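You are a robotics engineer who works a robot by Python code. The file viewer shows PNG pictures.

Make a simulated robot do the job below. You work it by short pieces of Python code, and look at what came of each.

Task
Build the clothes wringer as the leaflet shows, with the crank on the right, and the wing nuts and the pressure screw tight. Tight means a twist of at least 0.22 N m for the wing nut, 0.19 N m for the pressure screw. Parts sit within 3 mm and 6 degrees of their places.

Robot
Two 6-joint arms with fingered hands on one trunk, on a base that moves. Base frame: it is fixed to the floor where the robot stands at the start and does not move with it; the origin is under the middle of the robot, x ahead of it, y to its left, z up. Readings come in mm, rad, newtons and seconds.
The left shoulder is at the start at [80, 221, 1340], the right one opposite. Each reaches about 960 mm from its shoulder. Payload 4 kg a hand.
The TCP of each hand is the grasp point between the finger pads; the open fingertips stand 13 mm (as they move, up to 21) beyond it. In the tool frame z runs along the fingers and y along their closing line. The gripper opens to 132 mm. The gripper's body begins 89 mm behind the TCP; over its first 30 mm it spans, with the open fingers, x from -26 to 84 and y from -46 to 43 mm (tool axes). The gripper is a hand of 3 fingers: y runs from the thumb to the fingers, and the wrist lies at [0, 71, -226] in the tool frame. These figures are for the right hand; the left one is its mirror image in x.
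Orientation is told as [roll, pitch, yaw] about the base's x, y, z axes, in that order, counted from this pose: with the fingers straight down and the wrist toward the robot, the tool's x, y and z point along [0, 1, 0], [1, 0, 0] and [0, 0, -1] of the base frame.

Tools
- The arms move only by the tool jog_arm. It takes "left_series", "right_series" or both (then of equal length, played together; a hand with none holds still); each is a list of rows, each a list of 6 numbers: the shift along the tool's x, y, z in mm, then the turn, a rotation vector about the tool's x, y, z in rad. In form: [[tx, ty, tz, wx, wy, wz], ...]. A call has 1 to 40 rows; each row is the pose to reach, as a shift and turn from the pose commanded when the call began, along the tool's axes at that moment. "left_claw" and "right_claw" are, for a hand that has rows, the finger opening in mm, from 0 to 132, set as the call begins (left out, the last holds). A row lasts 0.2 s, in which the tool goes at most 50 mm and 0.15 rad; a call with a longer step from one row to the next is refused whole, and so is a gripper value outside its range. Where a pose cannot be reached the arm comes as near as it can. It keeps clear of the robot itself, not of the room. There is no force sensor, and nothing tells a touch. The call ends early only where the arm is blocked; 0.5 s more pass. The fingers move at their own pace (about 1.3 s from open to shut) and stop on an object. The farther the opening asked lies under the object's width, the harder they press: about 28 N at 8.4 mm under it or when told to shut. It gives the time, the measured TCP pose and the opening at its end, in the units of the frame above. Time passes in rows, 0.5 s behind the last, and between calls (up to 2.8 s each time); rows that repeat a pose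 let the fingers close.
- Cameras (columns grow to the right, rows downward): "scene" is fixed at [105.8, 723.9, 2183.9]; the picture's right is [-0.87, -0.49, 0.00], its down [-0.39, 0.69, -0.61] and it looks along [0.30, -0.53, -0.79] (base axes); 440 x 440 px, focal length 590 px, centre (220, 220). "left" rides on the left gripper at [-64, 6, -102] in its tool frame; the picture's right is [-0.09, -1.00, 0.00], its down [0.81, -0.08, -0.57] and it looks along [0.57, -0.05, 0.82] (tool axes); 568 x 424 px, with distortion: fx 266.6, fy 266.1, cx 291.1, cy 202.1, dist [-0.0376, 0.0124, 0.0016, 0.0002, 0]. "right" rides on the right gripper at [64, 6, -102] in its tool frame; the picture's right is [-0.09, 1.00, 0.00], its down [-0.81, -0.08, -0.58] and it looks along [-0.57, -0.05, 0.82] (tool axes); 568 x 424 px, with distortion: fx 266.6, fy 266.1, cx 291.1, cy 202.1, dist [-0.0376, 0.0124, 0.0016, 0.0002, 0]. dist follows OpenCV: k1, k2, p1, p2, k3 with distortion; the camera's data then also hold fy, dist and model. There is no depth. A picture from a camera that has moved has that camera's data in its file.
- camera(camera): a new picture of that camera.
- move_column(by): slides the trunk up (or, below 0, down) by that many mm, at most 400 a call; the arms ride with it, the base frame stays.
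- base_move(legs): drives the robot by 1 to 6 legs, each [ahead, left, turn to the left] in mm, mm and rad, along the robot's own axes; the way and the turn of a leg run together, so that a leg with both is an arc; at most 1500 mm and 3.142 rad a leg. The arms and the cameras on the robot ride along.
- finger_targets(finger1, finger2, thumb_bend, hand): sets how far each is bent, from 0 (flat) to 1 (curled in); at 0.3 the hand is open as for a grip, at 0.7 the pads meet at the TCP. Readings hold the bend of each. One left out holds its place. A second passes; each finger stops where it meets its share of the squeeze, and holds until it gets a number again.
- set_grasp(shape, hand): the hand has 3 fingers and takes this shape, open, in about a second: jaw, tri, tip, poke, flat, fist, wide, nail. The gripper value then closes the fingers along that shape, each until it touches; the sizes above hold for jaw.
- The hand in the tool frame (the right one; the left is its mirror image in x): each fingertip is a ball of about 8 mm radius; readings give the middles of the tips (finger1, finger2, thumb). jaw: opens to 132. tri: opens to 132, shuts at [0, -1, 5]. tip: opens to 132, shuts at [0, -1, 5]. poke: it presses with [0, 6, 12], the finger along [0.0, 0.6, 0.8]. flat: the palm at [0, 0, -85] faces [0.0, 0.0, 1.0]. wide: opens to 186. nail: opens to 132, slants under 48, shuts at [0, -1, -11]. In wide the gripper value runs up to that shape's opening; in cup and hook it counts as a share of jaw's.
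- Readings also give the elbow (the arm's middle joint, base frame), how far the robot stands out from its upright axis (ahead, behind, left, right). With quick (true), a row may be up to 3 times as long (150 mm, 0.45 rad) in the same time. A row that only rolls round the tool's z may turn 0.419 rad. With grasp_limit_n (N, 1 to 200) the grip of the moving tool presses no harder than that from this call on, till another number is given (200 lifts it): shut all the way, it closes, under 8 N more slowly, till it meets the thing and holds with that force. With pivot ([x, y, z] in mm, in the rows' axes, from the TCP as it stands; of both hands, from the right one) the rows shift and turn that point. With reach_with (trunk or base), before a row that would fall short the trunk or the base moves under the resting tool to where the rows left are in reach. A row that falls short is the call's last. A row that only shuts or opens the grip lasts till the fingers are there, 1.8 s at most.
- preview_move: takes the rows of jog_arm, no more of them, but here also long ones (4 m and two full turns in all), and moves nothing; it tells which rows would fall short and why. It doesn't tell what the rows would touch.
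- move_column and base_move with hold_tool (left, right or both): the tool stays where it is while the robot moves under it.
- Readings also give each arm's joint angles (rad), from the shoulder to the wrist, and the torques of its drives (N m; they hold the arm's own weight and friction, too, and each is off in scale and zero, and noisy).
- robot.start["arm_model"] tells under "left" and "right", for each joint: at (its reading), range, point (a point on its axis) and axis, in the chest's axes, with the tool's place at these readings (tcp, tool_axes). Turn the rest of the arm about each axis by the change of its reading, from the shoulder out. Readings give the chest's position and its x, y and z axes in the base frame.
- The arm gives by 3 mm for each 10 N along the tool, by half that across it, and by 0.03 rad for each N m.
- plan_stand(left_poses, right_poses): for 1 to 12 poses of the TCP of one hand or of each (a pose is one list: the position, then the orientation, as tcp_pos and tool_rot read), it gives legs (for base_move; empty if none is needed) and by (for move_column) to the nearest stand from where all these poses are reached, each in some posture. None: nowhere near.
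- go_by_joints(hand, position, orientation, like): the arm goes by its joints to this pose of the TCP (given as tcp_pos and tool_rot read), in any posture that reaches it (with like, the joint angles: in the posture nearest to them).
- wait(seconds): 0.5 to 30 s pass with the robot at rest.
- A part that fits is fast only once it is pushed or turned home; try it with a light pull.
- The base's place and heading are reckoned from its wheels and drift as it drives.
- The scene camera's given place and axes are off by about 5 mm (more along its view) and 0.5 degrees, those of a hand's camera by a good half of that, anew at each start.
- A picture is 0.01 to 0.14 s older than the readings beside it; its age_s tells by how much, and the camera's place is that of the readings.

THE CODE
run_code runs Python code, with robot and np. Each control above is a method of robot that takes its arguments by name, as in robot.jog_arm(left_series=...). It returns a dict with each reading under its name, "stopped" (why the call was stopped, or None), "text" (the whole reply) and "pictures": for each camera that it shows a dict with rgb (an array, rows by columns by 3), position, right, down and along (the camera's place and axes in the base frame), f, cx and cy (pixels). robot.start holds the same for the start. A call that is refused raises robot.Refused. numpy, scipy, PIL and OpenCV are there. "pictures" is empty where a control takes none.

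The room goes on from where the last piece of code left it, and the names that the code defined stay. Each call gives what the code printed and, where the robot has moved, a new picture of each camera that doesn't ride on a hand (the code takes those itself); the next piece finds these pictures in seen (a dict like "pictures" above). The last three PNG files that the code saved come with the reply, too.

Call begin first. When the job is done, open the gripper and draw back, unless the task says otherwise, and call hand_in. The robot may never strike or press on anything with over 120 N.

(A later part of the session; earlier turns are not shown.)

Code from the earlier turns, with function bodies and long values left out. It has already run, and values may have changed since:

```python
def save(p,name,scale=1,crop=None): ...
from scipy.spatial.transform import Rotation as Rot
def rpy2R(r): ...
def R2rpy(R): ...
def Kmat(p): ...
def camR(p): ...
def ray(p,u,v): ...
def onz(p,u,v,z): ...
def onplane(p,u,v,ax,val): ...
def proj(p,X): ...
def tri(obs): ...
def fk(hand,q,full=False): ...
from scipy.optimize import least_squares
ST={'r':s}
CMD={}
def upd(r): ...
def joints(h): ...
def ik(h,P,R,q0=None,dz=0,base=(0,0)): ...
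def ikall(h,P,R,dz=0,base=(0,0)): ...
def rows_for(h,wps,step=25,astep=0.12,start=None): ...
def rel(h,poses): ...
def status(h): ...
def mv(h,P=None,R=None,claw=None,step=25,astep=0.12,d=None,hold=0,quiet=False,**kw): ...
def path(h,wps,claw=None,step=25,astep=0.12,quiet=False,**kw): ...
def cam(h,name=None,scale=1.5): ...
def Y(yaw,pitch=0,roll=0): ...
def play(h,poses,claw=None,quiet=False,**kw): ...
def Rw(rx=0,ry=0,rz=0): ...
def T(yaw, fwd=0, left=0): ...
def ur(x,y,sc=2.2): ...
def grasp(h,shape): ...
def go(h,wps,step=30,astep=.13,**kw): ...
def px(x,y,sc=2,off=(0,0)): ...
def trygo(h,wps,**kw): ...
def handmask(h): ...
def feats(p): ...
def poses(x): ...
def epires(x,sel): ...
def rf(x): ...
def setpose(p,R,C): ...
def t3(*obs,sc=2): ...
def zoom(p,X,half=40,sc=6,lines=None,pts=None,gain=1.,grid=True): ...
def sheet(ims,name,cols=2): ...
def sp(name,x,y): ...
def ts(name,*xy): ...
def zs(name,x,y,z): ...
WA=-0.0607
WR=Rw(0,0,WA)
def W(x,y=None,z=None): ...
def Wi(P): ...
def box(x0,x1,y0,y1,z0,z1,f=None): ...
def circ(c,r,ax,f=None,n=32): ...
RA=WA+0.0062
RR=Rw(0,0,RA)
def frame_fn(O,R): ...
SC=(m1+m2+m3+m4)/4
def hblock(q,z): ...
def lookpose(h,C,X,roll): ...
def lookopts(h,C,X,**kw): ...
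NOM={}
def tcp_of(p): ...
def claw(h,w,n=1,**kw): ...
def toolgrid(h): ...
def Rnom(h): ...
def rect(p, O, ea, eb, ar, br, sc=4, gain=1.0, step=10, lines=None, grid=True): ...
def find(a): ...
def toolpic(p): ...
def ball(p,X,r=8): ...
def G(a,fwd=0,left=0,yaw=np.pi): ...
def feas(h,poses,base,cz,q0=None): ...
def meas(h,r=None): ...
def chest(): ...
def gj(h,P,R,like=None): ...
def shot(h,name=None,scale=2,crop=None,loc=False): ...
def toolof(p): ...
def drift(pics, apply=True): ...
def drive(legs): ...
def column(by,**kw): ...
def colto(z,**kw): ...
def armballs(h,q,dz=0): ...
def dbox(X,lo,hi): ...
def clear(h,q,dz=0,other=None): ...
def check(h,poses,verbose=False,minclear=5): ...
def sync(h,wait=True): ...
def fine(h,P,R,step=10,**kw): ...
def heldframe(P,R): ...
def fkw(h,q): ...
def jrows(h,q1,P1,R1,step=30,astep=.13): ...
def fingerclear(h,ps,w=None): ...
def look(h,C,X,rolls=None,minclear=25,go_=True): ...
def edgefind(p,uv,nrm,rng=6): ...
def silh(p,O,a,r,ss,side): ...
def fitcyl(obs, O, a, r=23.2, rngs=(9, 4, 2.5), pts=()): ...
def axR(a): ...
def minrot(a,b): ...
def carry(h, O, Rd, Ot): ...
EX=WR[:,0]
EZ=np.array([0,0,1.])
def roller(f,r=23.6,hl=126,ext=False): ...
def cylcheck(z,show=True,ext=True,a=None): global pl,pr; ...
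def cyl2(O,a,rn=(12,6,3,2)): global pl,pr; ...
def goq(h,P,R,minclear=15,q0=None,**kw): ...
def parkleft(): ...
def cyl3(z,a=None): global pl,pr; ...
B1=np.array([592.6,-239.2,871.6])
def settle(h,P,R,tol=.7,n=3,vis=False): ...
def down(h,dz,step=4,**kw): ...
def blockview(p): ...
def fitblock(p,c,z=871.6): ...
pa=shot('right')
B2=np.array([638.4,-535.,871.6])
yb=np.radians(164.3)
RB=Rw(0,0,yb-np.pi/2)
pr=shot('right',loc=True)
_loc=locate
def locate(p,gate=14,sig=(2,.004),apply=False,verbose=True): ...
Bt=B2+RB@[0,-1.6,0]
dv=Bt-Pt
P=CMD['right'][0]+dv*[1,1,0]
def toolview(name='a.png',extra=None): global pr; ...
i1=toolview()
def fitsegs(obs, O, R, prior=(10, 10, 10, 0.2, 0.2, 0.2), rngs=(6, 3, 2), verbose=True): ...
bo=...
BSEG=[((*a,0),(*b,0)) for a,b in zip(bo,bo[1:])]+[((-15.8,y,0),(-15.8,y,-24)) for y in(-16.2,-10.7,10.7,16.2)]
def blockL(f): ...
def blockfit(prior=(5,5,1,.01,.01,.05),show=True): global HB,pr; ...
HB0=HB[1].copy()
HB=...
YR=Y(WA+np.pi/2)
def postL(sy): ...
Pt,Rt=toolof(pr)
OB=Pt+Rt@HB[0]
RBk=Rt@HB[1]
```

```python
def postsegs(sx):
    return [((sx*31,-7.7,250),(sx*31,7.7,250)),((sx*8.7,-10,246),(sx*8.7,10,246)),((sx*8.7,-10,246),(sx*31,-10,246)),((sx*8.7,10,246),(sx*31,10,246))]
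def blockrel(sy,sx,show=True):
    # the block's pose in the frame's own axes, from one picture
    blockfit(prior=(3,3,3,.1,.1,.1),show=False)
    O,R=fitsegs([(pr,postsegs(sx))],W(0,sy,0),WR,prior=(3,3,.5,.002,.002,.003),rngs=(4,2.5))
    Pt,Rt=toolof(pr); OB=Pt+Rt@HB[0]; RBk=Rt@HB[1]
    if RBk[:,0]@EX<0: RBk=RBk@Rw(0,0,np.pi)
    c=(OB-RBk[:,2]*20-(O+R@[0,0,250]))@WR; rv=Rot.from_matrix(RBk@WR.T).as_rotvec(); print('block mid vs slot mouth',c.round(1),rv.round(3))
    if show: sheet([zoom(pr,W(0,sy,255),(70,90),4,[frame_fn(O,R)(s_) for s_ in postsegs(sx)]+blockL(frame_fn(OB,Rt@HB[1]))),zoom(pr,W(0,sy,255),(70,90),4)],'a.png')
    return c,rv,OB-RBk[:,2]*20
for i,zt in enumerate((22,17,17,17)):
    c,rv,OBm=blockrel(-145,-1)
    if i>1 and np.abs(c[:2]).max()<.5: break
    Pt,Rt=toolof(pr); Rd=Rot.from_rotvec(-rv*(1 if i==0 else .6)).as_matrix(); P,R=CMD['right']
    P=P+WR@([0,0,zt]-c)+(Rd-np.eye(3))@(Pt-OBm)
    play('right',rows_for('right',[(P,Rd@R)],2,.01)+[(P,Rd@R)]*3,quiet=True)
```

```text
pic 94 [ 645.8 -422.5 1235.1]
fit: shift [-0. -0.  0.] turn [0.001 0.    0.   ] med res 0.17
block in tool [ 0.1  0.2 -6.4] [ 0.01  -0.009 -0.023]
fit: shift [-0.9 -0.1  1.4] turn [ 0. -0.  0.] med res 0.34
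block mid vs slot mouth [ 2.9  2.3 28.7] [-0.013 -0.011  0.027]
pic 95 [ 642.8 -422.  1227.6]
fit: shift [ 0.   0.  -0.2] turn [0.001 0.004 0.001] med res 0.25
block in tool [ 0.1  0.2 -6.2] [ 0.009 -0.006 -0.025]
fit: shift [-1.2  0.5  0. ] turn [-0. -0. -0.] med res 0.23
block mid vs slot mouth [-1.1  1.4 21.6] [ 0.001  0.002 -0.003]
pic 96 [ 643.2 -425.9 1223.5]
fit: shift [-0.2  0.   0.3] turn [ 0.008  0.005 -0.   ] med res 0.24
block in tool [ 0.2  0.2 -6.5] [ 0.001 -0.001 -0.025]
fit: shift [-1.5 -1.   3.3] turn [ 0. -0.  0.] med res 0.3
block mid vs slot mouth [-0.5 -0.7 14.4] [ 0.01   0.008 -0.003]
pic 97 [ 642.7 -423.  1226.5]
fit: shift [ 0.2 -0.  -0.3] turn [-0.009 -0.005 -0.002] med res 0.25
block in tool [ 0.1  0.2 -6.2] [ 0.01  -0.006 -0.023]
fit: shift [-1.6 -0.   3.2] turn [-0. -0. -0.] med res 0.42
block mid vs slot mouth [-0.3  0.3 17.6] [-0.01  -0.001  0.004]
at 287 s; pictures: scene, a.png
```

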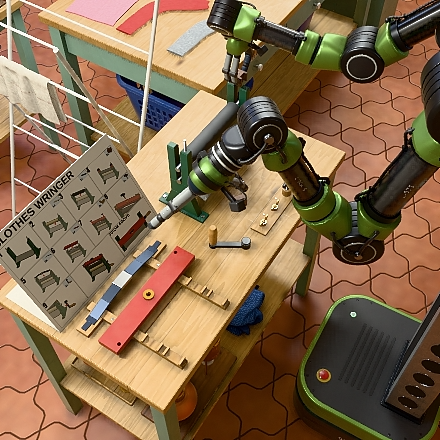

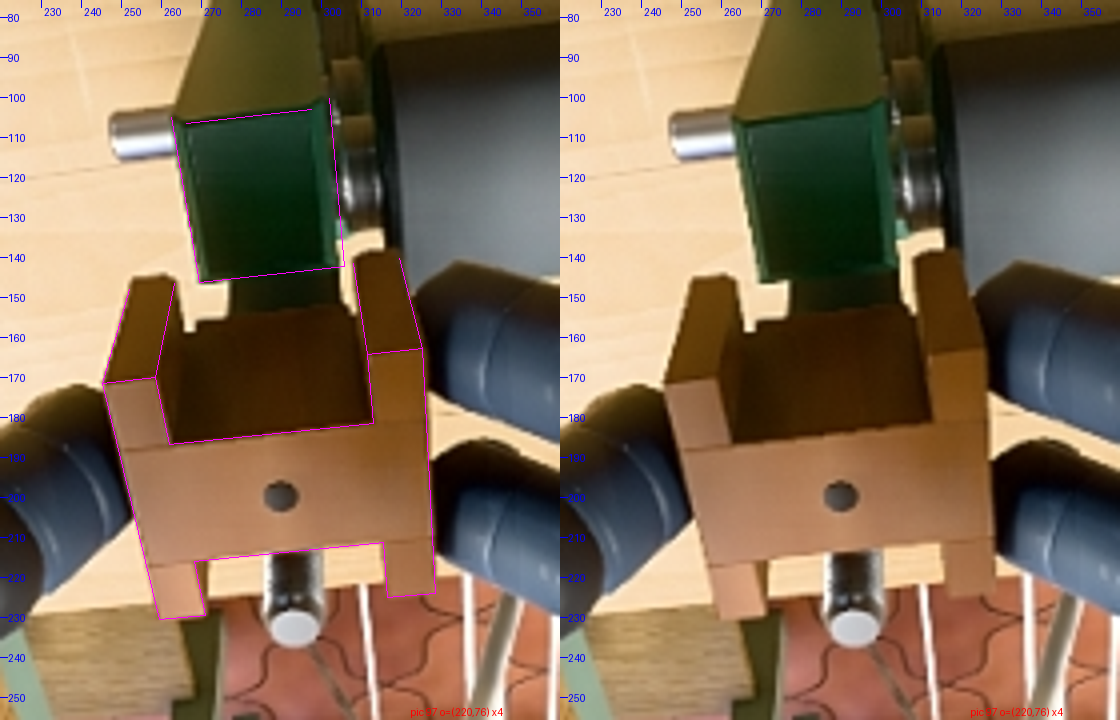

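```python
def rob(r,fs=.4): return np.sign(r)*fs*np.sqrt(np.log1p((r/fs)**2))/.4
def fitsegs(obs,O,R,prior=(10,10,10,.2,.2,.2),rngs=(6,3,2),verbose=True):
    O=np.array(O,float); x=np.zeros(6); pr_=np.array(prior,float)
    def un(x): return O+R@x[:3],R@Rot.from_rotvec(x[3:]).as_matrix()
    for rg in rngs:
        O_,R_=un(x); D=[]
        for p,segs in obs:
            X=[];Tg=[]
            for A,B in segs:
                A=np.array(A,float);B=np.array(B,float); L=np.linalg.norm(B-A); n=max(2,min(14,int(L/1.5)))
                X+=list(A+(B-A)*np.linspace(.15,.85,n)[:,None]); Tg+=[(B-A)/L]*n
            X=np.array(X);Tg=np.array(Tg); uv=proj(p,O_+X@R_.T); tg=proj(p,O_+(X+.3*Tg)@R_.T)-uv; n=np.c_[-tg[:,1],tg[:,0]]; n/=np.linalg.norm(n,axis=1)[:,None]
            ok=(uv[:,0]>3)&(uv[:,0]<564)&(uv[:,1]>3)&(uv[:,1]<420)
            e,st=edgefind(p,uv[ok],n[ok],rg); g=st>4; D.append((p,X[ok][g],e[g],n[ok][g]))
        def f(x):
            O_,R_=un(x); return np.r_[rob(np.concatenate([((proj(p,O_+X@R_.T)-e)*n).sum(1) for p,X,e,n in D]),rg/4)*.6,x/pr_]
        o=least_squares(f,x,x_scale=[1,1,1,.01,.01,.01]); x=o.x
    if verbose: print('fit: shift',x[:3].round(1),'turn',x[3:].round(3),'med res',np.median(np.abs(o.fun)).round(2))
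    return un(x)
def blockrel(sy,sx,show=True):
    blockfit(prior=(3,3,3,.03,.03,.05),show=False)
    O,R=fitsegs([(pr,postsegs(sx))],W(0,sy,248),WR,prior=(3,3,.1,.002,.002,.003),rngs=(3,2)) if 0 else fitsegs([(pr,[(np.array(a)-[0,0,248],np.array(b)-[0,0,248]) for a,b in postsegs(sx)])],W(0,sy,248),WR,prior=(3,3,.1,.002,.002,.003),rngs=(3,2))
    O=O-R@[0,0,248]
    Pt,Rt=toolof(pr); OB=Pt+Rt@HB[0]; RBk=Rt@HB[1]
    if RBk[:,0]@EX<0: RBk=RBk@Rw(0,0,np.pi)
    c=(OB-RBk[:,2]*20-(O+R@[0,0,250]))@WR; rv=Rot.from_matrix(RBk@WR.T).as_rotvec(); print('block mid vs slot mouth',c.round(1),rv.round(3))
    if show: sheet([zoom(pr,W(0,sy,255),(70,90),4,[frame_fn(O,R)(s_) for s_ in postsegs(sx)]+blockL(frame_fn(OB,Rt@HB[1]))),zoom(pr,W(0,sy,255),(70,90),4)],'a.png')
    return c,rv,OB-RBk[:,2]*20
for i in range(3):
    c,rv,OBm=blockrel(-145,-1)
    if np.abs(c[:2]).max()<.5 and c[2]<16: break
    mv('right',d=WR@([0,0,14]-c),step=2,hold=3,quiet=True)
```

```text
pic 98 [ 642.7 -423.  1226.5]
fit: shift [-0.1  0.   0.1] turn [-0.002  0.002 -0.001] med res 0.35
block in tool [ 0.1  0.2 -6.3] [ 0.012 -0.004 -0.022]
fit: shift [-0.4 -0.6  0. ] turn [-0. -0.  0.] med res 0.32
block mid vs slot mouth [-1.6  0.8 20.9] [-0.012  0.001  0.003]
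pic 99 [ 644.7 -425.  1218.7]
fit: shift [-0.1  0.   0.2] turn [ 0.003  0.002 -0.002] med res 0.33
block in tool [ 0.3  0.2 -6.5] [ 0.008 -0.002 -0.02 ]
fit: shift [-0.3 -0.6  0. ] turn [-0. -0.  0.] med res 0.31
block mid vs slot mouth [ 0.1 -0.5 13.2] [-0.006  0.003  0.002]
pic 100 [ 645.2 -424.7 1218.9]
fit: shift [-0.1  0.   0.1] turn [0.002 0.003 0.002] med res 0.32
block in tool [ 0.3  0.2 -6.6] [ 0.006  0.    -0.021]
fit: shift [-0.2 -0.7  0. ] turn [-0. -0.  0.] med res 0.35
block mid vs slot mouth [ 0.4 -0.1 13.5] [-0.003  0.006  0.004]
at 290 s; pictures: scene, a.png
```

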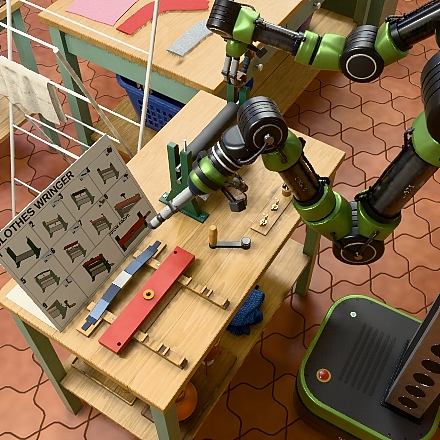

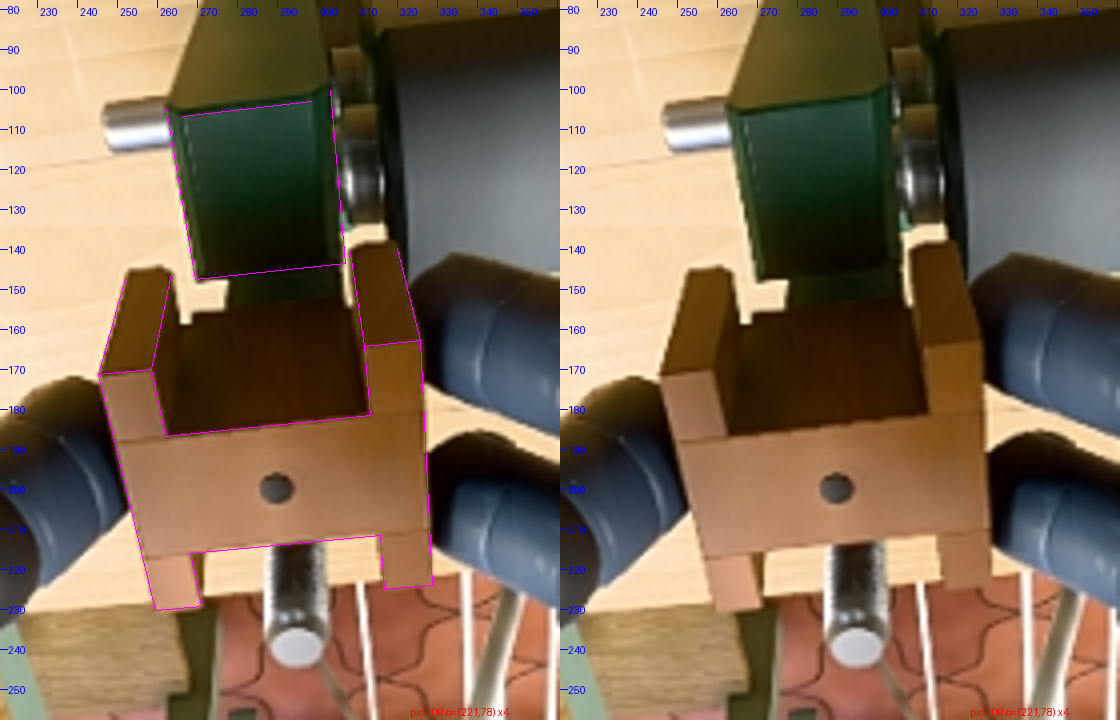

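```python
h0=HB[0].copy()
for dzz in(12,16,18,15):
    down('right',dzz,2,quiet=True); blockfit(prior=(3,3,3,.1,.1,.1)); print('top z',Wi(meas('right')[0])[2]-HB[0][2],ST['r']['right_width'])
    if np.linalg.norm(HB[0]-h0)>2.5: break
```

```text
pic 101 [ 644.8 -425.3 1206. ]
fit: shift [ 0.1 -0.  -0.1] turn [-0.002  0.008  0.002] med res 0.3
block in tool [ 0.2  0.2 -6.5] [ 0.008  0.008 -0.023]
top z 272.37078666398156 29.5
pic 102 [ 646.  -424.9 1192.2]
fit: shift [-0.3  0.1  0.3] turn [ 0.008 -0.006  0.004] med res 0.33
block in tool [ 0.5  0.3 -6.7] [-0.001  0.002 -0.027]
top z 257.53863378790356 29.4
pic 103 [ 644.8 -424.6 1173.5]
fit: shift [-0.1 -0.   0.1] turn [-0.008  0.005 -0.005] med res 0.31
block in tool [ 0.6  0.3 -6.9] [ 0.007  0.007 -0.022]
top z 238.85333728245234 29.0
pic 104 [ 645.  -425.4 1158.6]
fit: shift [ 0.9 -0.1  1.4] turn [ 0.009  0.108 -0.004] med res 0.43
block in tool [-0.3  0.2 -8.3] [ 0.     0.115 -0.018]
top z 225.38467702543008 29.0
at 298 s; pictures: scene, a.png
```

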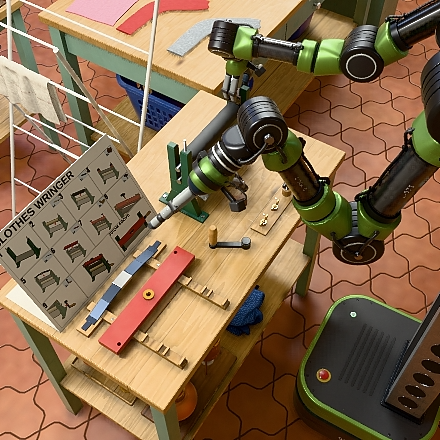

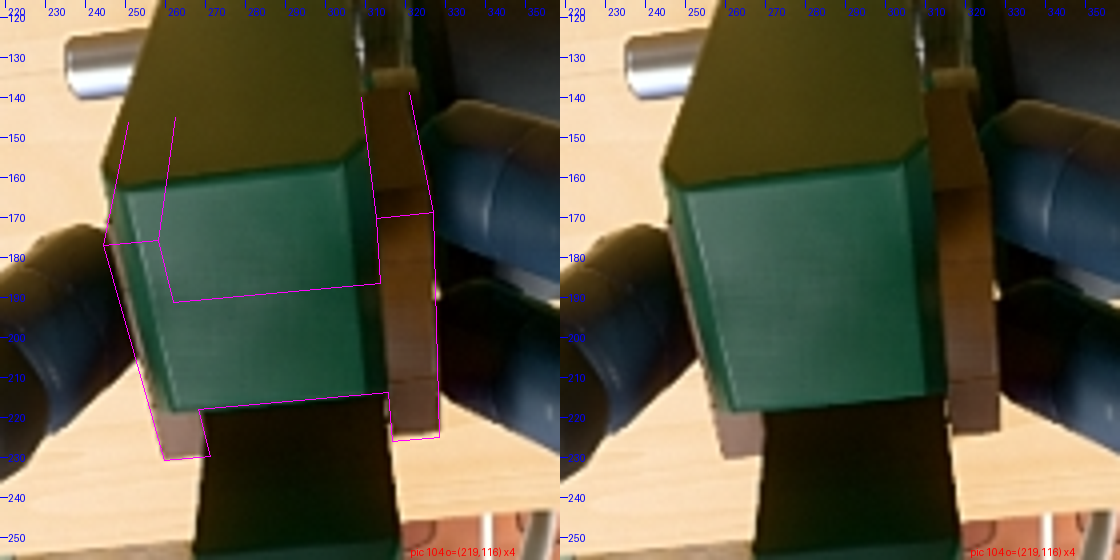

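```python
down('right',3,1.5,quiet=True)
claw('right',44)
down('right',-40,8); down('right',-45,15)
pr=shot('right',loc=True); pa=pr
go('right',[(W(-50,-175,300),Y(1.9))],claw=90)
pr=shot('right',loc=True)
def blk(z,sy): return blockL(frame_fn(W(0,sy,z),WR))
sheet([zoom(pa,W(0,-145,216),50,5,blk(216,-145)),zoom(pa,W(0,-145,216),50,5,gain=1.4),zoom(pr,W(0,-145,216),50,5,blk(216,-145)),zoom(pr,W(0,-145,216),50,5,gain=1.4)],'a.png')
```

```text
margin 0.24 clear (3, 'sideR') end q [-0.22  0.68  0.    0.89 -0.67 -1.76 -1.34]
Traceback (most recent call last):
  File "code75", line 2, in <module>
    down('right',3,1.5,quiet=True)
    ~~~~^^^^^^^^^^^^^^^^^^^^^^^^^^
  File "code65", line 11, in down
    def down(h,dz,step=4,**kw): go(h,[(CMD[h][0]-EZ*dz,None)],step=step,**kw)
                                ~~^^^^^^^^^^^^^^^^^^^^^^^^^^^^^^^^^^^^^^^^^^^
  File "code11", line 11, in go
    if not check(h,ps): raise RuntimeError('unreachable')
                        ^^^^^^^^^^^^^^^^^^^^^^^^^^^^^^^^^
RuntimeError: unreachable
at 298 s; pictures: none, as the robot has not moved
```

```python
def armballs(h,q,dz=0):
    c,C=chest(); c=c+[0,0,dz]; P,T_,pp,_=fk(h,q,True); pp=pp@C.T+c; P=C@P+c; T_=C@T_
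    segs=[(pp[1],pp[3],58),(pp[3],pp[4],55),(pp[4],pp[5],44),(pp[5],P+T_@[0,0,-135],44),(P+T_@[0,0,-135],P+T_@[0,0,-129],40),(P+T_@NOM[h][0]+T_@[0,0,-5],P+T_@NOM[h][0]+T_@[0,0,-15],22)]
    X=[];Rr=[]
    for a,b,r in segs:
        n=max(2,int(np.linalg.norm(b-a)/25)); X+=list(np.linspace(a,b,n)); Rr+=[r]*n
    return np.array(X),np.array(Rr)
down('right',3,1.5,quiet=True)
claw('right',44)
down('right',-40,8); down('right',-45,15)
pr=shot('right',loc=True); pa=pr
go('right',[(W(-40,-185,300),Y(1.9))],claw=90)
pr=shot('right',loc=True)
def blk(z,sy): return blockL(frame_fn(W(0,sy,z),WR))
sheet([zoom(pa,W(0,-145,216),50,5,blk(216,-145)),zoom(pa,W(0,-145,216),50,5,gain=1.4),zoom(pr,W(0,-145,216),50,5,blk(216,-145)),zoom(pr,W(0,-145,216),50,5,gain=1.4)],'a.png')
```

```text
claw 44 -> 45.4 [[11.5, 31.5, 4.3], [-11.9, 30.0, 5.2], [0.4, -31.7, 4.4]] [0.55, 0.56, 0.57]
[302s] right P=[ 709.7 -437.6 1093.4] rpy=[0.007 0.    1.491] w=44.0 dP=[1.1 1.5 0.2] dR=[-0.005  0.002  0.004] q=[-0.22  0.66  0.    1.04 -0.7  -1.86 -1.43] stop=None
[303s] right P=[ 708.  -436.1 1140.8] rpy=[0.005 0.    1.492] w=44.0 dP=[-0.6  3.   2.6] dR=[-0.006  0.     0.005] q=[-0.22  0.68  0.    1.15 -0.72 -1.96 -1.52] stop=None
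locate pic 105: n=14/15 near=5 dC=[ 0.9  0.1 -0.5] dR(mrad)=[-0.5  1.4 -0.1] sd=[0.7 1.2 1.8 2.9 1.5 1.4]
pic 105 [ 645.8 -422.6 1241.7]
[304s] right P=[ 666.  -469.2 1138.5] rpy=[0.    0.003 1.903] w=89.5 dP=[-0.1  4.1 -1.5] dR=[-0.003 -0.001  0.003] q=[-0.18  0.45  0.    1.52 -0.71 -1.79 -1.95] stop=None
locate pic 106: n=34/47 near=21 dC=[ 1.  -0.4  1.2] dR(mrad)=[-0.3  0.8  0.9] sd=[0.4 0.7 0.8 1.9 0.9 0.8]
pic 106 [ 604.4 -482.1 1241.1]
at 304 s; pictures: scene, a.png
```

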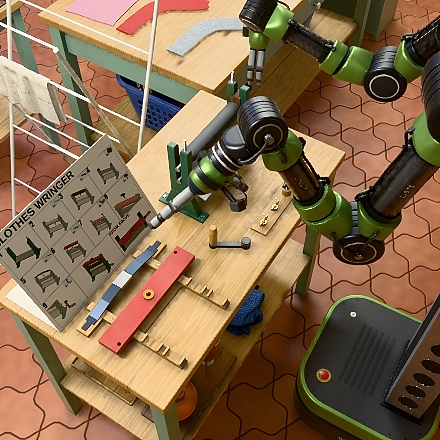

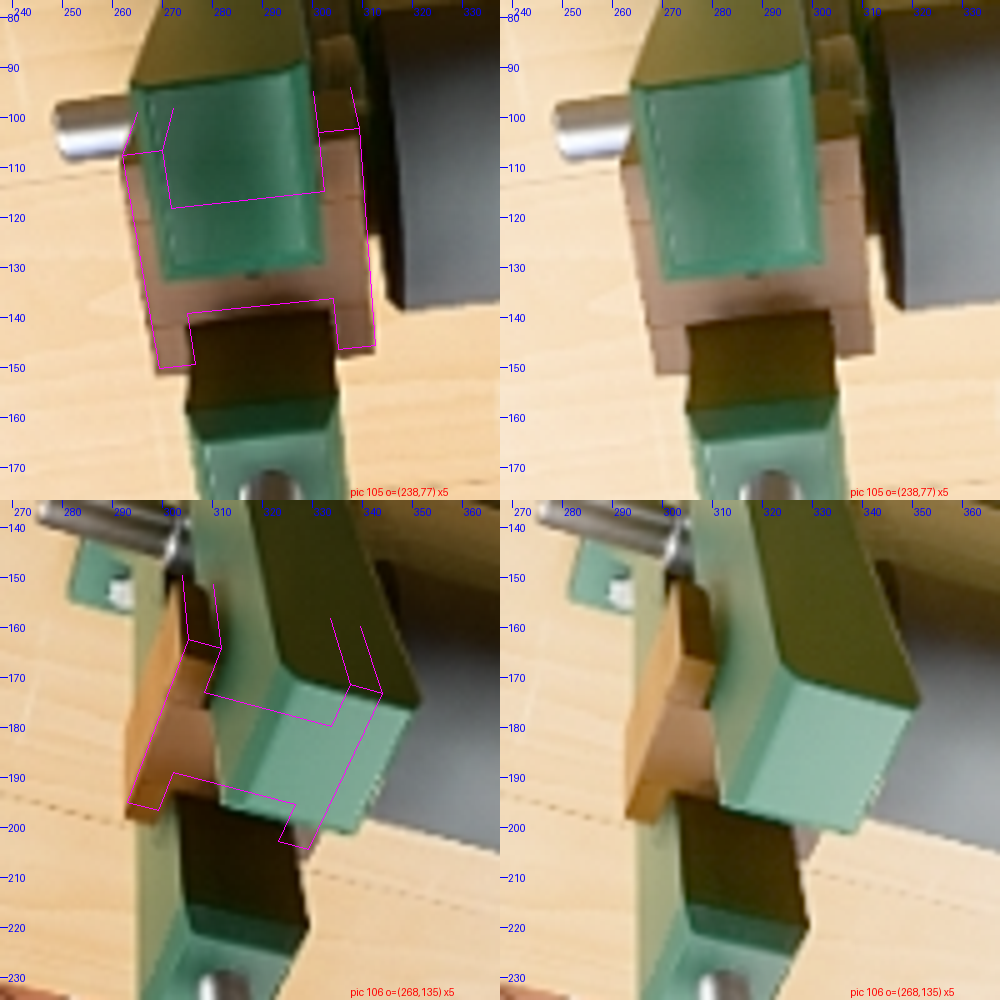

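```python
go('right',[(W(-60,-260,300),Y(2.2))],claw=132)
look('right',W(-30,-350,215),W(0,-150,175))
pr=shot('right',loc=True)
sheet([rect(pr,W(0,-161,0),EX,EZ,(-40,40),(110,260),7,1.4),rect(pr,W(0,-185,0),EX,EZ,(-40,40),(110,260),7,1.4)],'a.png')
```

```text
[305s] right P=[ 641.7 -543.8 1138.2] rpy=[-0.005 -0.003  2.201] w=131.6 dP=[ 0.1  3.1 -1.8] dR=[ 0.005 -0.002  0.001] q=[-0.02  0.32  0.    1.73 -0.55 -1.6  -2.32] stop=None
look roll -2.36 [ 688. -523. 1028.] (40, 'roll')
[308s] right P=[ 689.9 -523.2 1028.7] rpy=[-0.757 -0.704  2.842] w=131.6 dP=[ 2.  -0.3  0.9] dR=[ 0.002 -0.002  0.001] q=[ 0.32  0.74  0.    0.55  0.6  -1.21 -2.86] stop=None
locate pic 107: n=9/24 near=8 dC=[ 2.2 -2.5  1. ] dR(mrad)=[-0.1  0.5 -2.3] sd=[1.  0.6 1.1 1.9 2.6 1.6]
pic 107 [ 667.2 -639.5 1056.3]
at 308 s; pictures: scene, a.png
```

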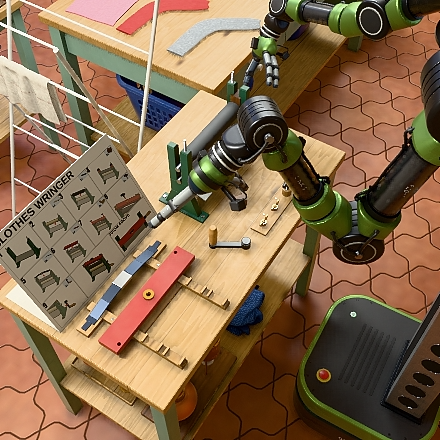

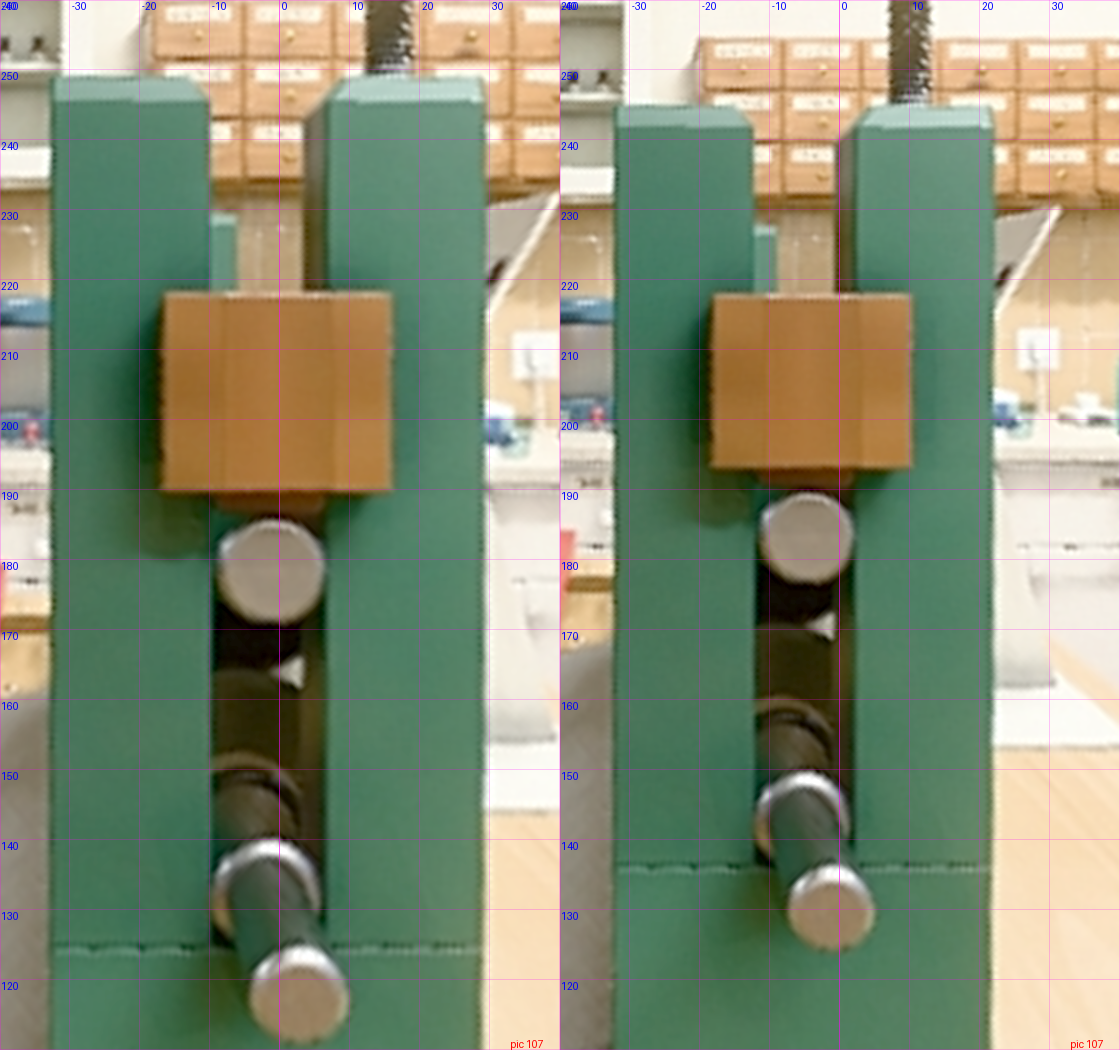

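```python
go('right',[(W(-120,-260,260),Y(2.3))],claw=100)
print(chest()[0])
y1=np.radians(54.3)
for by in(150,220,300,380):
  for cz in(1520,1585):
    print(by,cz,feas('right',[(B1,Y(y1)),(B1+[0,0,50],Y(y1)),(B1+[0,0,60],Y(1.6)),(W(-60,145,320),Y(1.7)),(W(0,145,320),YR),(W(0,145,215),YR)],(0,by),cz))
BC=np.array([638.8,158.9,863.3])
for by in(150,220,300,380):
  for cz in(1300,1380,1450):
    print(by,cz,feas('right',[(SC,G(RA)),(SC+[0,0,100],G(RA)),(BC,G(WA)),(BC+[0,0,100],G(WA))],(0,by),cz))
```

```text
[310s] right P=[ 582.8 -542.2 1100.3] rpy=[-0.004 -0.001  2.299] w=100.2 dP=[1.1 1.1 0.3] dR=[ 0.003 -0.002 -0.001] q=[-0.02  0.12  0.    1.88 -0.51 -1.51 -2.38] stop=None
[  45.674 -275.779 1585.1  ]
150 1520 ['0.10/0.8', 'X', '0.19/1.3', 'X', 'X', '0.17/0.6']
150 1585 ['X', '0.16/0.8', '0.35/1.0', 'X', '0.06/0.7', 'X']
220 1520 ['0.11/1.0', 'X', '0.25/1.4', 'X', 'X', '0.13/0.8']
220 1585 ['0.40/0.5', '0.16/0.9', '0.41/1.1', '0.00/1.3', '0.04/0.9', '0.32/0.5']
300 1520 ['0.17/1.0', '0.03/1.2', '0.35/1.4', 'X', 'X', '0.15/1.0']
300 1585 ['0.42/0.6', '0.22/0.9', '0.50/1.2', '0.06/1.5', '0.07/1.1', '0.31/0.8']
380 1520 ['0.26/1.0', '0.13/1.2', '0.46/1.4', '0.02/1.6', '0.02/1.3', '0.21/1.1']
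380 1585 ['0.51/0.5', '0.31/0.9', '0.61/1.2', '0.13/1.5', '0.13/1.2', '0.36/0.9']
150 1300 ['X', 'X', 'X', 'X']
150 1380 ['X', 'X', 'X', '0.59/0.6']
150 1450 ['X', 'X', 'X', 'X']
220 1300 ['0.42/0.5', '0.61/0.8', '0.70/1.0', '0.50/1.2']
220 1380 ['X', '0.52/0.6', '0.74/0.8', '0.66/1.1']
220 1450 ['X', 'X', 'X', '0.79/0.9']
300 1300 ['0.54/1.0', '0.44/1.1', '0.56/1.3', '0.42/1.5']
300 1380 ['0.65/0.7', '0.52/1.0', '0.66/1.1', '0.54/1.4']
300 1450 ['X', '0.60/0.8', '0.79/0.9', '0.62/1.2']
380 1300 ['0.39/1.2', '0.31/1.4', '0.43/1.5', '0.34/1.7']
380 1380 ['0.47/1.0', '0.37/1.3', '0.51/1.4', '0.41/1.6']
380 1450 ['0.58/0.8', '0.43/1.1', '0.61/1.2', '0.48/1.4']
at 310 s; pictures: scene
```

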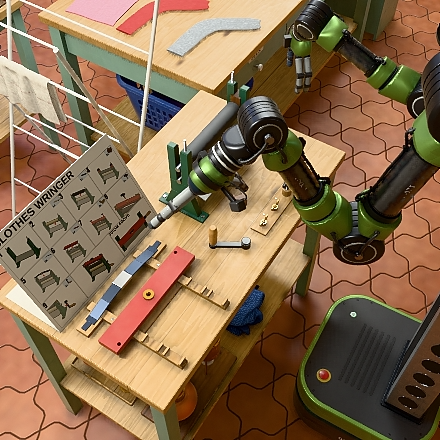

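```python
go('right',[([540,-545,1120],Y(2.3))],claw=132)
drive([[0,340,0]])
pa=shot('right'); pb=shot('left'); drift([pa,pb])
yb=y1; RB=Rw(0,0,yb-np.pi/2)
go('right',[([570,-235,1000],Y(1.6)),(B1+[0,0,45],Y(yb))],claw=44,step=20)
upd(robot.wait(seconds=.5))
pr=shot('right',loc=True); Pt,Rt=toolof(pr)
HB=(Rt.T@(B1-Pt),Rt.T@RB); print(HB); blockfit(prior=(3,3,.5,.005,.005,.03))
```

```text
[311s] right P=[ 539.6 -544.4 1120.3] rpy=[-0.004  0.     2.3  ] w=131.2 dP=[-0.4  0.6  0.3] dR=[ 0.003 -0.003  0.   ] q=[-0.02  0.04  0.    2.05 -0.5  -1.58 -2.42] stop=None
None [50.6, 70.0, -0.0] [563.0, 290.0, 511.0, 337.0]
pic 108 [ 485.5 -233.2 1221.7]
pic 109 [ 405.1  496.9 1367.2]
locate pic 108: n=356/446 near=320 dC=[4.1 1.  0.6] dR(mrad)=[-0.4 -1.3  2.2] sd=[0.2 0.2 0.2 0.4 0.4 0.3]
locate pic 109: n=155/235 near=63 dC=[1.9 1.7 0. ] dR(mrad)=[-0.9 -0.   2. ] sd=[0.7 0.5 0.6 0.7 1.  0.8]
drift at (600,-200): [3.807 1.682 2.448] res [-0.2  0.5  0.1  0.2 -0.5  0.2]
[317s] right P=[ 592.8 -238.4  915. ] rpy=[0.    0.    0.945] w=44.7 dP=[ 0.2  0.8 -1.6] dR=[ 0.  0. -0.] q=[ 0.06  0.4   0.    0.94 -0.58 -1.73 -0.99] stop=None
locate pic 110: n=9/29 near=9 dC=[-0.7 -3.  -0.5] dR(mrad)=[ 0.3  0.6 -1.5] sd=[0.6 0.4 0.3 2.1 3.3 0.9]
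pic 110 [ 543.9 -195.  1015.3]
(array([-0.04 , -0.736, 42.168]), array([[-1.   ,  0.002, -0.002],
       [ 0.002,  1.   ,  0.004],
       [ 0.002,  0.004, -1.   ]]))
pic 111 [ 543.9 -195.  1015.3]
fit: shift [-0.2  2.   0.1] turn [ 0.     0.001 -0.01 ] med res 0.36
block in tool [ 0.2  1.2 42.1] [0.004 0.003 0.007]
at 318 s; pictures: scene, a.png
```

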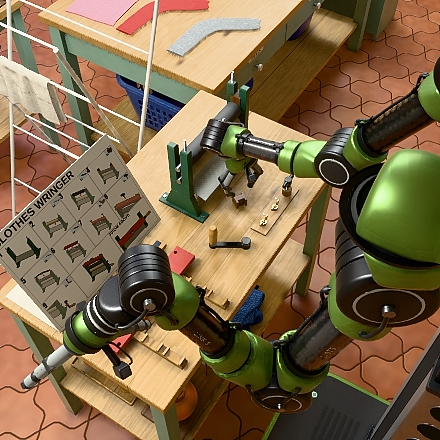

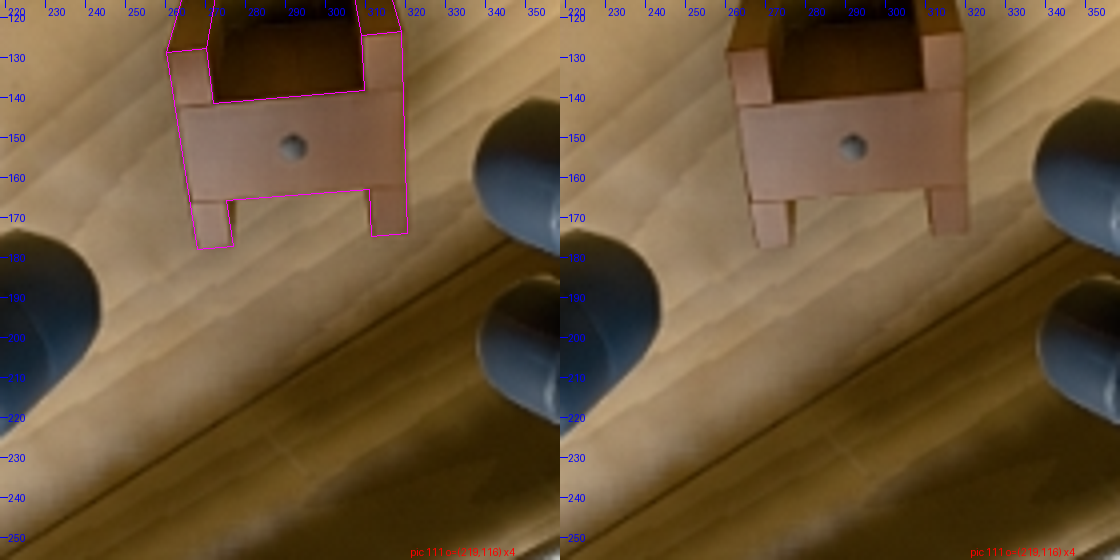

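```python
print(Wi(t3((22,301,294),(18,354,39),(14,259,226))),Wi(t3((22,785,269),(18,801,13),(2,688,395))))
P=CMD['right'][0]+CMD['right'][1]@(HB[0]-[0,0,-5.5])
go('right',[(P,None)],step=5,quiet=True); upd(robot.wait(seconds=.5)); HB=(np.array([0,0,-5.5]),HB[1])
for i in range(3):
    blockfit(); e=HB[0]-[0,0,-5.5]
    if np.linalg.norm(e[:2])<.8: break
    mv('right',d=CMD['right'][1]@(e*[1,1,.5]),step=1.5,hold=2,quiet=True); HB=(HB[0]-e*[1,1,.5],HB[1])
status('right')
claw('right',0,n=1,grasp_limit_n=5); upd(robot.wait(seconds=1)); print(ST['r']['right_width'],ST['r']['right_fingertips'])
blockfit(prior=(5,5,3,.1,.1,.1))
if ST['r']['right_width']>25:
    down('right',-20,5); blockfit(prior=(3,3,3,.1,.1,.1))
```

```text
[ 641.6 -420.8  906.5] [[-0.3, -0.0], [0.3, 0.0], [-0.1, -0.1]]
[ 655.9 -153.4  907.7] [[0.2, 0.3], [-0.3, 0.3], [-0.4, -0.3]]
[ -67.678 -134.135   66.466] [-69.659 133.596  67.713]
pic 112 [ 544.7 -193.7  968.7]
fit: shift [ 0.  -0.  -1.1] turn [0.006 0.012 0.004] med res 0.37
block in tool [-0.  -0.  -4.4] [-0.001  0.014  0.004]
[321s] right P=[ 592.9 -237.4  868.8] rpy=[-0.002 -0.004  0.943] w=44.7 dP=[-0.3  0.7 -0.2] dR=[ 0.002 -0.004 -0.002] q=[ 0.06  0.5   0.    0.63 -0.57 -1.55 -0.87] stop=None
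claw 0 -> 30.2 [[12.0, 22.1, 4.8], [-12.3, 22.3, 4.5], [-0.2, -24.0, 4.2]] [0.61, 0.61, 0.61]
30.1 [[12.0, 22.1, 4.8], [-12.0, 22.3, 4.1], [-0.2, -24.0, 4.2]]
pic 113 [ 544.7 -193.7  968.7]
fit: shift [ 0.1  0.  -0.1] turn [-0.003  0.02   0.003] med res 0.36
block in tool [-0.1 -0.  -4.3] [0.002 0.034 0.   ]
[324s] right P=[ 593.4 -238.1  889.2] rpy=[-0.002 -0.004  0.943] w=30.1 dP=[ 0.2 -0.   0.2] dR=[ 0.002 -0.004 -0.002] q=[ 0.06  0.45  0.    0.79 -0.57 -1.64 -0.93] stop=None
pic 114 [ 543.8 -194.2  990.3]
fit: shift [-0.1  0.   0.1] turn [-0.011 -0.01  -0.004] med res 0.32
block in tool [-0.1  0.  -4.4] [0.013 0.024 0.004]
at 324 s; pictures: scene, a.png
```

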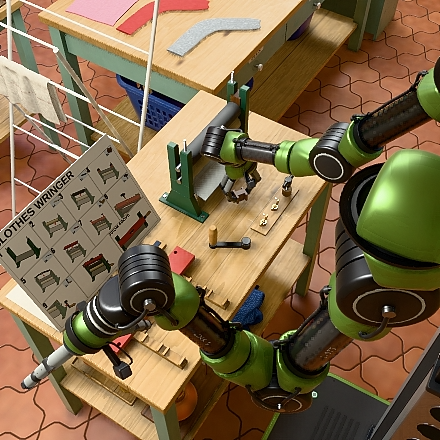

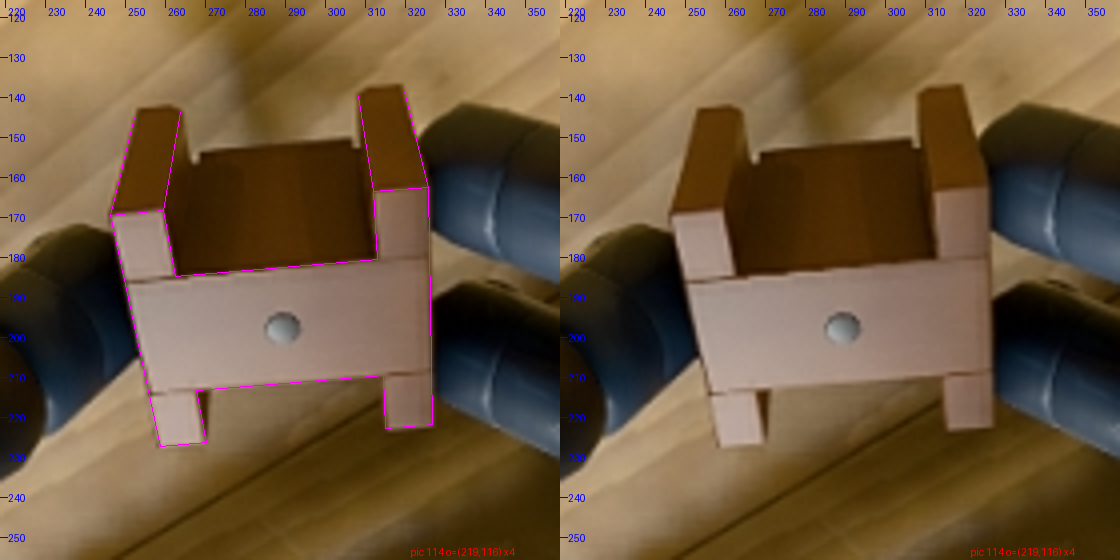

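```python
go('right',[([575,-235,950],Y(1.5)),([590,-200,1100],Y(1.75)),(W(-80,135,326),Y(1.7)),(W(0,145,326),YR)],step=22)
settle('right',W(0,145,326),YR,tol=1)
go('right',[(CMD['right'][0]-EZ*30,None)],step=5,quiet=True); upd(robot.wait(seconds=.5))
def postsegs(sx): return [((sx*31,-7.7,250),(sx*31,7.7,250)),((sx*8.7,-10,246),(sx*8.7,-5,246)),((sx*8.7,5,246),(sx*8.7,10,246)),((sx*8.7,-10,246),(sx*31,-10,246)),((sx*8.7,10,246),(sx*31,10,246))]
c,rv,OBm=blockrel(145,-1)
```

```text
[329s] right P=[ 724.8 -147.7 1167.7] rpy=[-0.001 -0.001  1.509] w=30.0 dP=[-1.3 -1.4  1.7] dR=[ 0.001 -0.001  0.002] q=[-0.12  0.69  0.    1.2  -0.74 -1.93 -1.65] stop=None
settle 2 [ 0.4 -0.3  0.5] [ 0.005 -0.003 -0.004]
pic 115 [ 661.5 -134.4 1237.1]
fit: shift [ 0. -0.  0.] turn [ 0.    -0.012  0.001] med res 0.32
block in tool [-0.1 -0.  -4.4] [0.013 0.011 0.003]
fit: shift [-0.6  1.   0. ] turn [ 0. -0.  0.] med res 0.18
block mid vs slot mouth [ 0.3  0.4 29.9] [-0.006  0.012  0.   ]
at 335 s; pictures: scene, a.png
```

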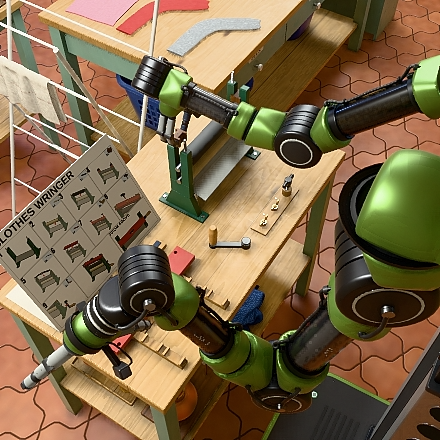

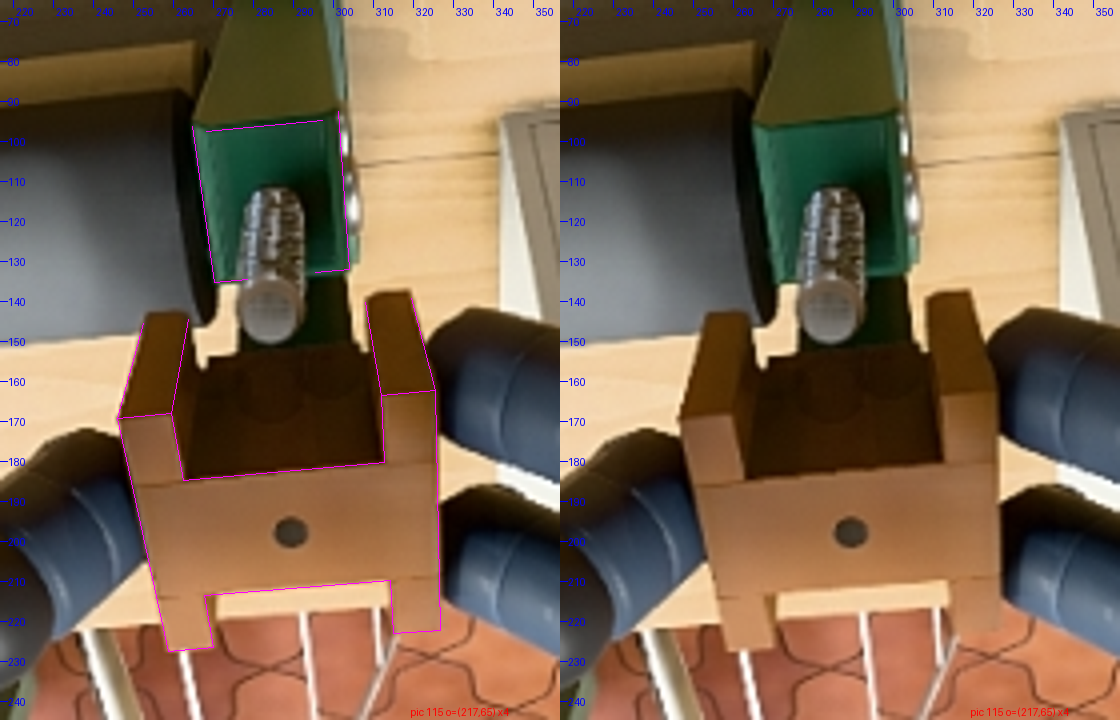

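```python
mv('right',d=WR@([0,0,14]-c),step=2,hold=3,quiet=True)
for i in range(3):
    c,rv,OBm=blockrel(145,-1)
    if np.abs(c[:2]).max()<.55: break
    mv('right',d=WR@([0,0,14]-c)*.8,step=2,hold=3,quiet=True)
h0=HB[0].copy(); ok=True
for dzz in(12,16):
    down('right',dzz,2,quiet=True); blockfit(prior=(3,3,3,.05,.05,.05)); print('top z',Wi(meas('right')[0])[2]-HB[0][2],ST['r']['right_width'])
    if np.linalg.norm(HB[0]-h0)>2.5: ok=False; break
if ok:
    down('right',Wi(meas('right')[0])[2]-218,2); blockfit(prior=(.5,.5,.5,.005,.005,.005))
```

```text
pic 116 [ 661.5 -135.5 1220.2]
fit: shift [-0.1  0.   0.1] turn [-0.004 -0.    -0.002] med res 0.3
block in tool [-0.1  0.  -4.5] [0.017 0.011 0.005]
fit: shift [-0.7  1.3  0. ] turn [ 0. -0. -0.] med res 0.18
block mid vs slot mouth [ 0.5 -1.2 13.1] [-0.012  0.012 -0.002]
pic 117 [ 659.9 -134.4 1219.5]
fit: shift [ 0.  -0.  -0.1] turn [0.001 0.    0.   ] med res 0.28
block in tool [-0.1 -0.  -4.5] [0.015 0.011 0.005]
fit: shift [ 1.2  1.5 -0. ] turn [ 0. -0. -0.] med res 0.23
block mid vs slot mouth [-3.3 -0.3 12.2] [-0.009  0.013 -0.001]
pic 118 [ 662.2 -133.8 1223.4]
fit: shift [-0. -0.  0.] turn [ 0.001 -0.     0.001] med res 0.31
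block in tool [-0.1 -0.  -4.5] [0.014 0.011 0.004]
fit: shift [-0.8  1.5  0. ] turn [-0.  0.  0.] med res 0.05
block mid vs slot mouth [ 1.2  0.6 16.3] [-0.008  0.011  0.001]
pic 119 [ 662.3 -134.5 1209.2]
fit: shift [-0.   0.   0.1] turn [ 0.001 -0.     0.002] med res 0.19
block in tool [-0.  -0.  -4.6] [0.013 0.011 0.002]
top z 274.2824490437518 30.0
pic 120 [ 660.5 -134.6 1195.1]
fit: shift [-0. -0.  0.] turn [-0.     0.002  0.002] med res 0.31
block in tool [-0.  -0.  -4.6] [ 0.014  0.013 -0.   ]
top z 259.705629094109 30.0
[349s] right P=[ 726.  -145.  1056.5] rpy=[ 0.003 -0.005  1.51 ] w=29.6 dP=[-0.6 -0.2  1.4] dR=[0.003 0.001 0.   ] q=[-0.12  0.68  0.    0.91 -0.69 -1.7  -1.44] stop=None
pic 121 [ 661.9 -134.1 1157.4]
fit: shift [-0.7  0.2  0.6] turn [-0.003  0.002 -0.001] med res 0.42
block in tool [ 0.6  0.1 -5.2] [0.017 0.015 0.001]
at 349 s; pictures: scene, a.png
```

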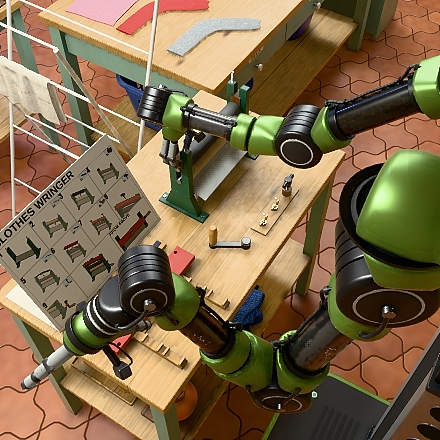

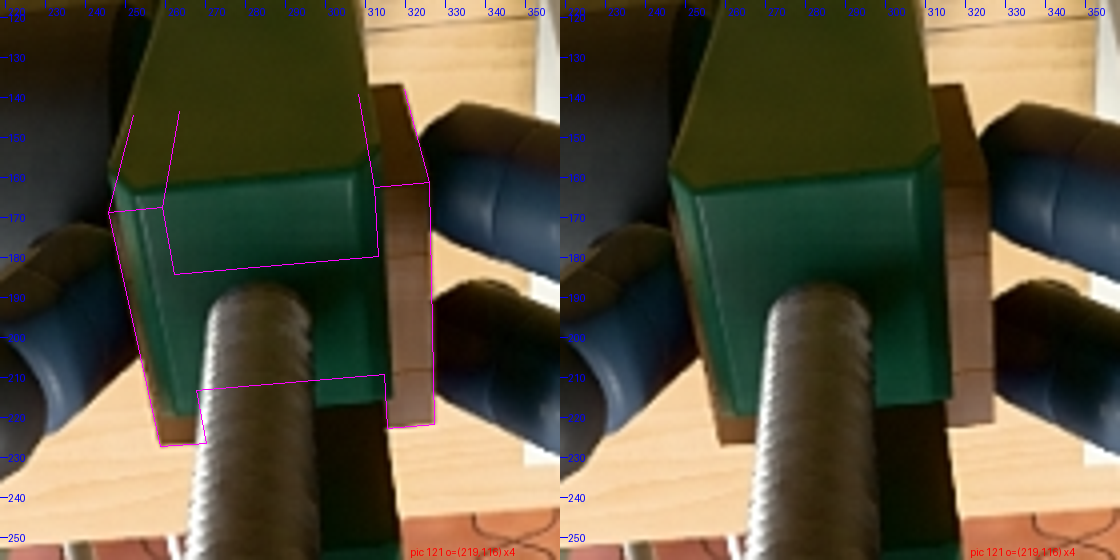

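```python
claw('right',44)
down('right',-40,8); down('right',-60,15)
pa=shot('right')
go('right',[(W(-60,230,325),Y(2.0))],claw=100)
pb=shot('right',loc=True)
def plate(f,h=7): return box(-14.2,14.2,-22,22,-h,0,f)
SC=np.array([723.7,154.4,877.2])
sheet([zoom(pa,W(0,145,218),45,5,blk(217.5,145)),zoom(pa,W(0,145,218),45,5,gain=1.4),zoom(59,SC,45,5,plate(frame_fn(SC,RR))),rect(59,SC-RR[:,0]*14.2,-RR[:,1],EZ,(-30,30),(-30,15),7.5)],'a.png')
```

```text
claw 44 -> 44.8 [[13.2, 30.0, 5.2], [-12.3, 29.8, 5.7], [-0.1, -32.4, 3.9]] [0.57, 0.57, 0.56]
[351s] right P=[ 725.6 -145.  1092.3] rpy=[ 0.003 -0.005  1.51 ] w=43.7 dP=[-1.  -0.2 -2.8] dR=[0.003 0.001 0.   ] q=[-0.12  0.67  0.    1.03 -0.7  -1.78 -1.52] stop=None
[353s] right P=[ 726.3 -145.9 1154.9] rpy=[ 0.003 -0.005  1.51 ] w=43.7 dP=[-0.3 -1.1 -0.2] dR=[0.003 0.001 0.   ] q=[-0.12  0.69  0.    1.18 -0.73 -1.91 -1.63] stop=None
pic 122 [ 661.5 -135.3 1256. ]
[355s] right P=[ 670.3  -59.3 1164.6] rpy=[-0.001  0.005  1.999] w=100.7 dP=[-1.1 -1.5 -0.4] dR=[-0.004 -0.003  0.002] q=[-0.3   0.5   0.    1.53 -0.73 -1.83 -1.97] stop=None
locate pic 123: n=320/374 near=315 dC=[-0.4 -1.  -0. ] dR(mrad)=[-1.5  0.2 -2.5] sd=[0.3 0.3 0.2 0.6 0.7 0.6]
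pic 123 [ 607.2  -79.7 1266.6]
at 355 s; pictures: scene, a.png
```

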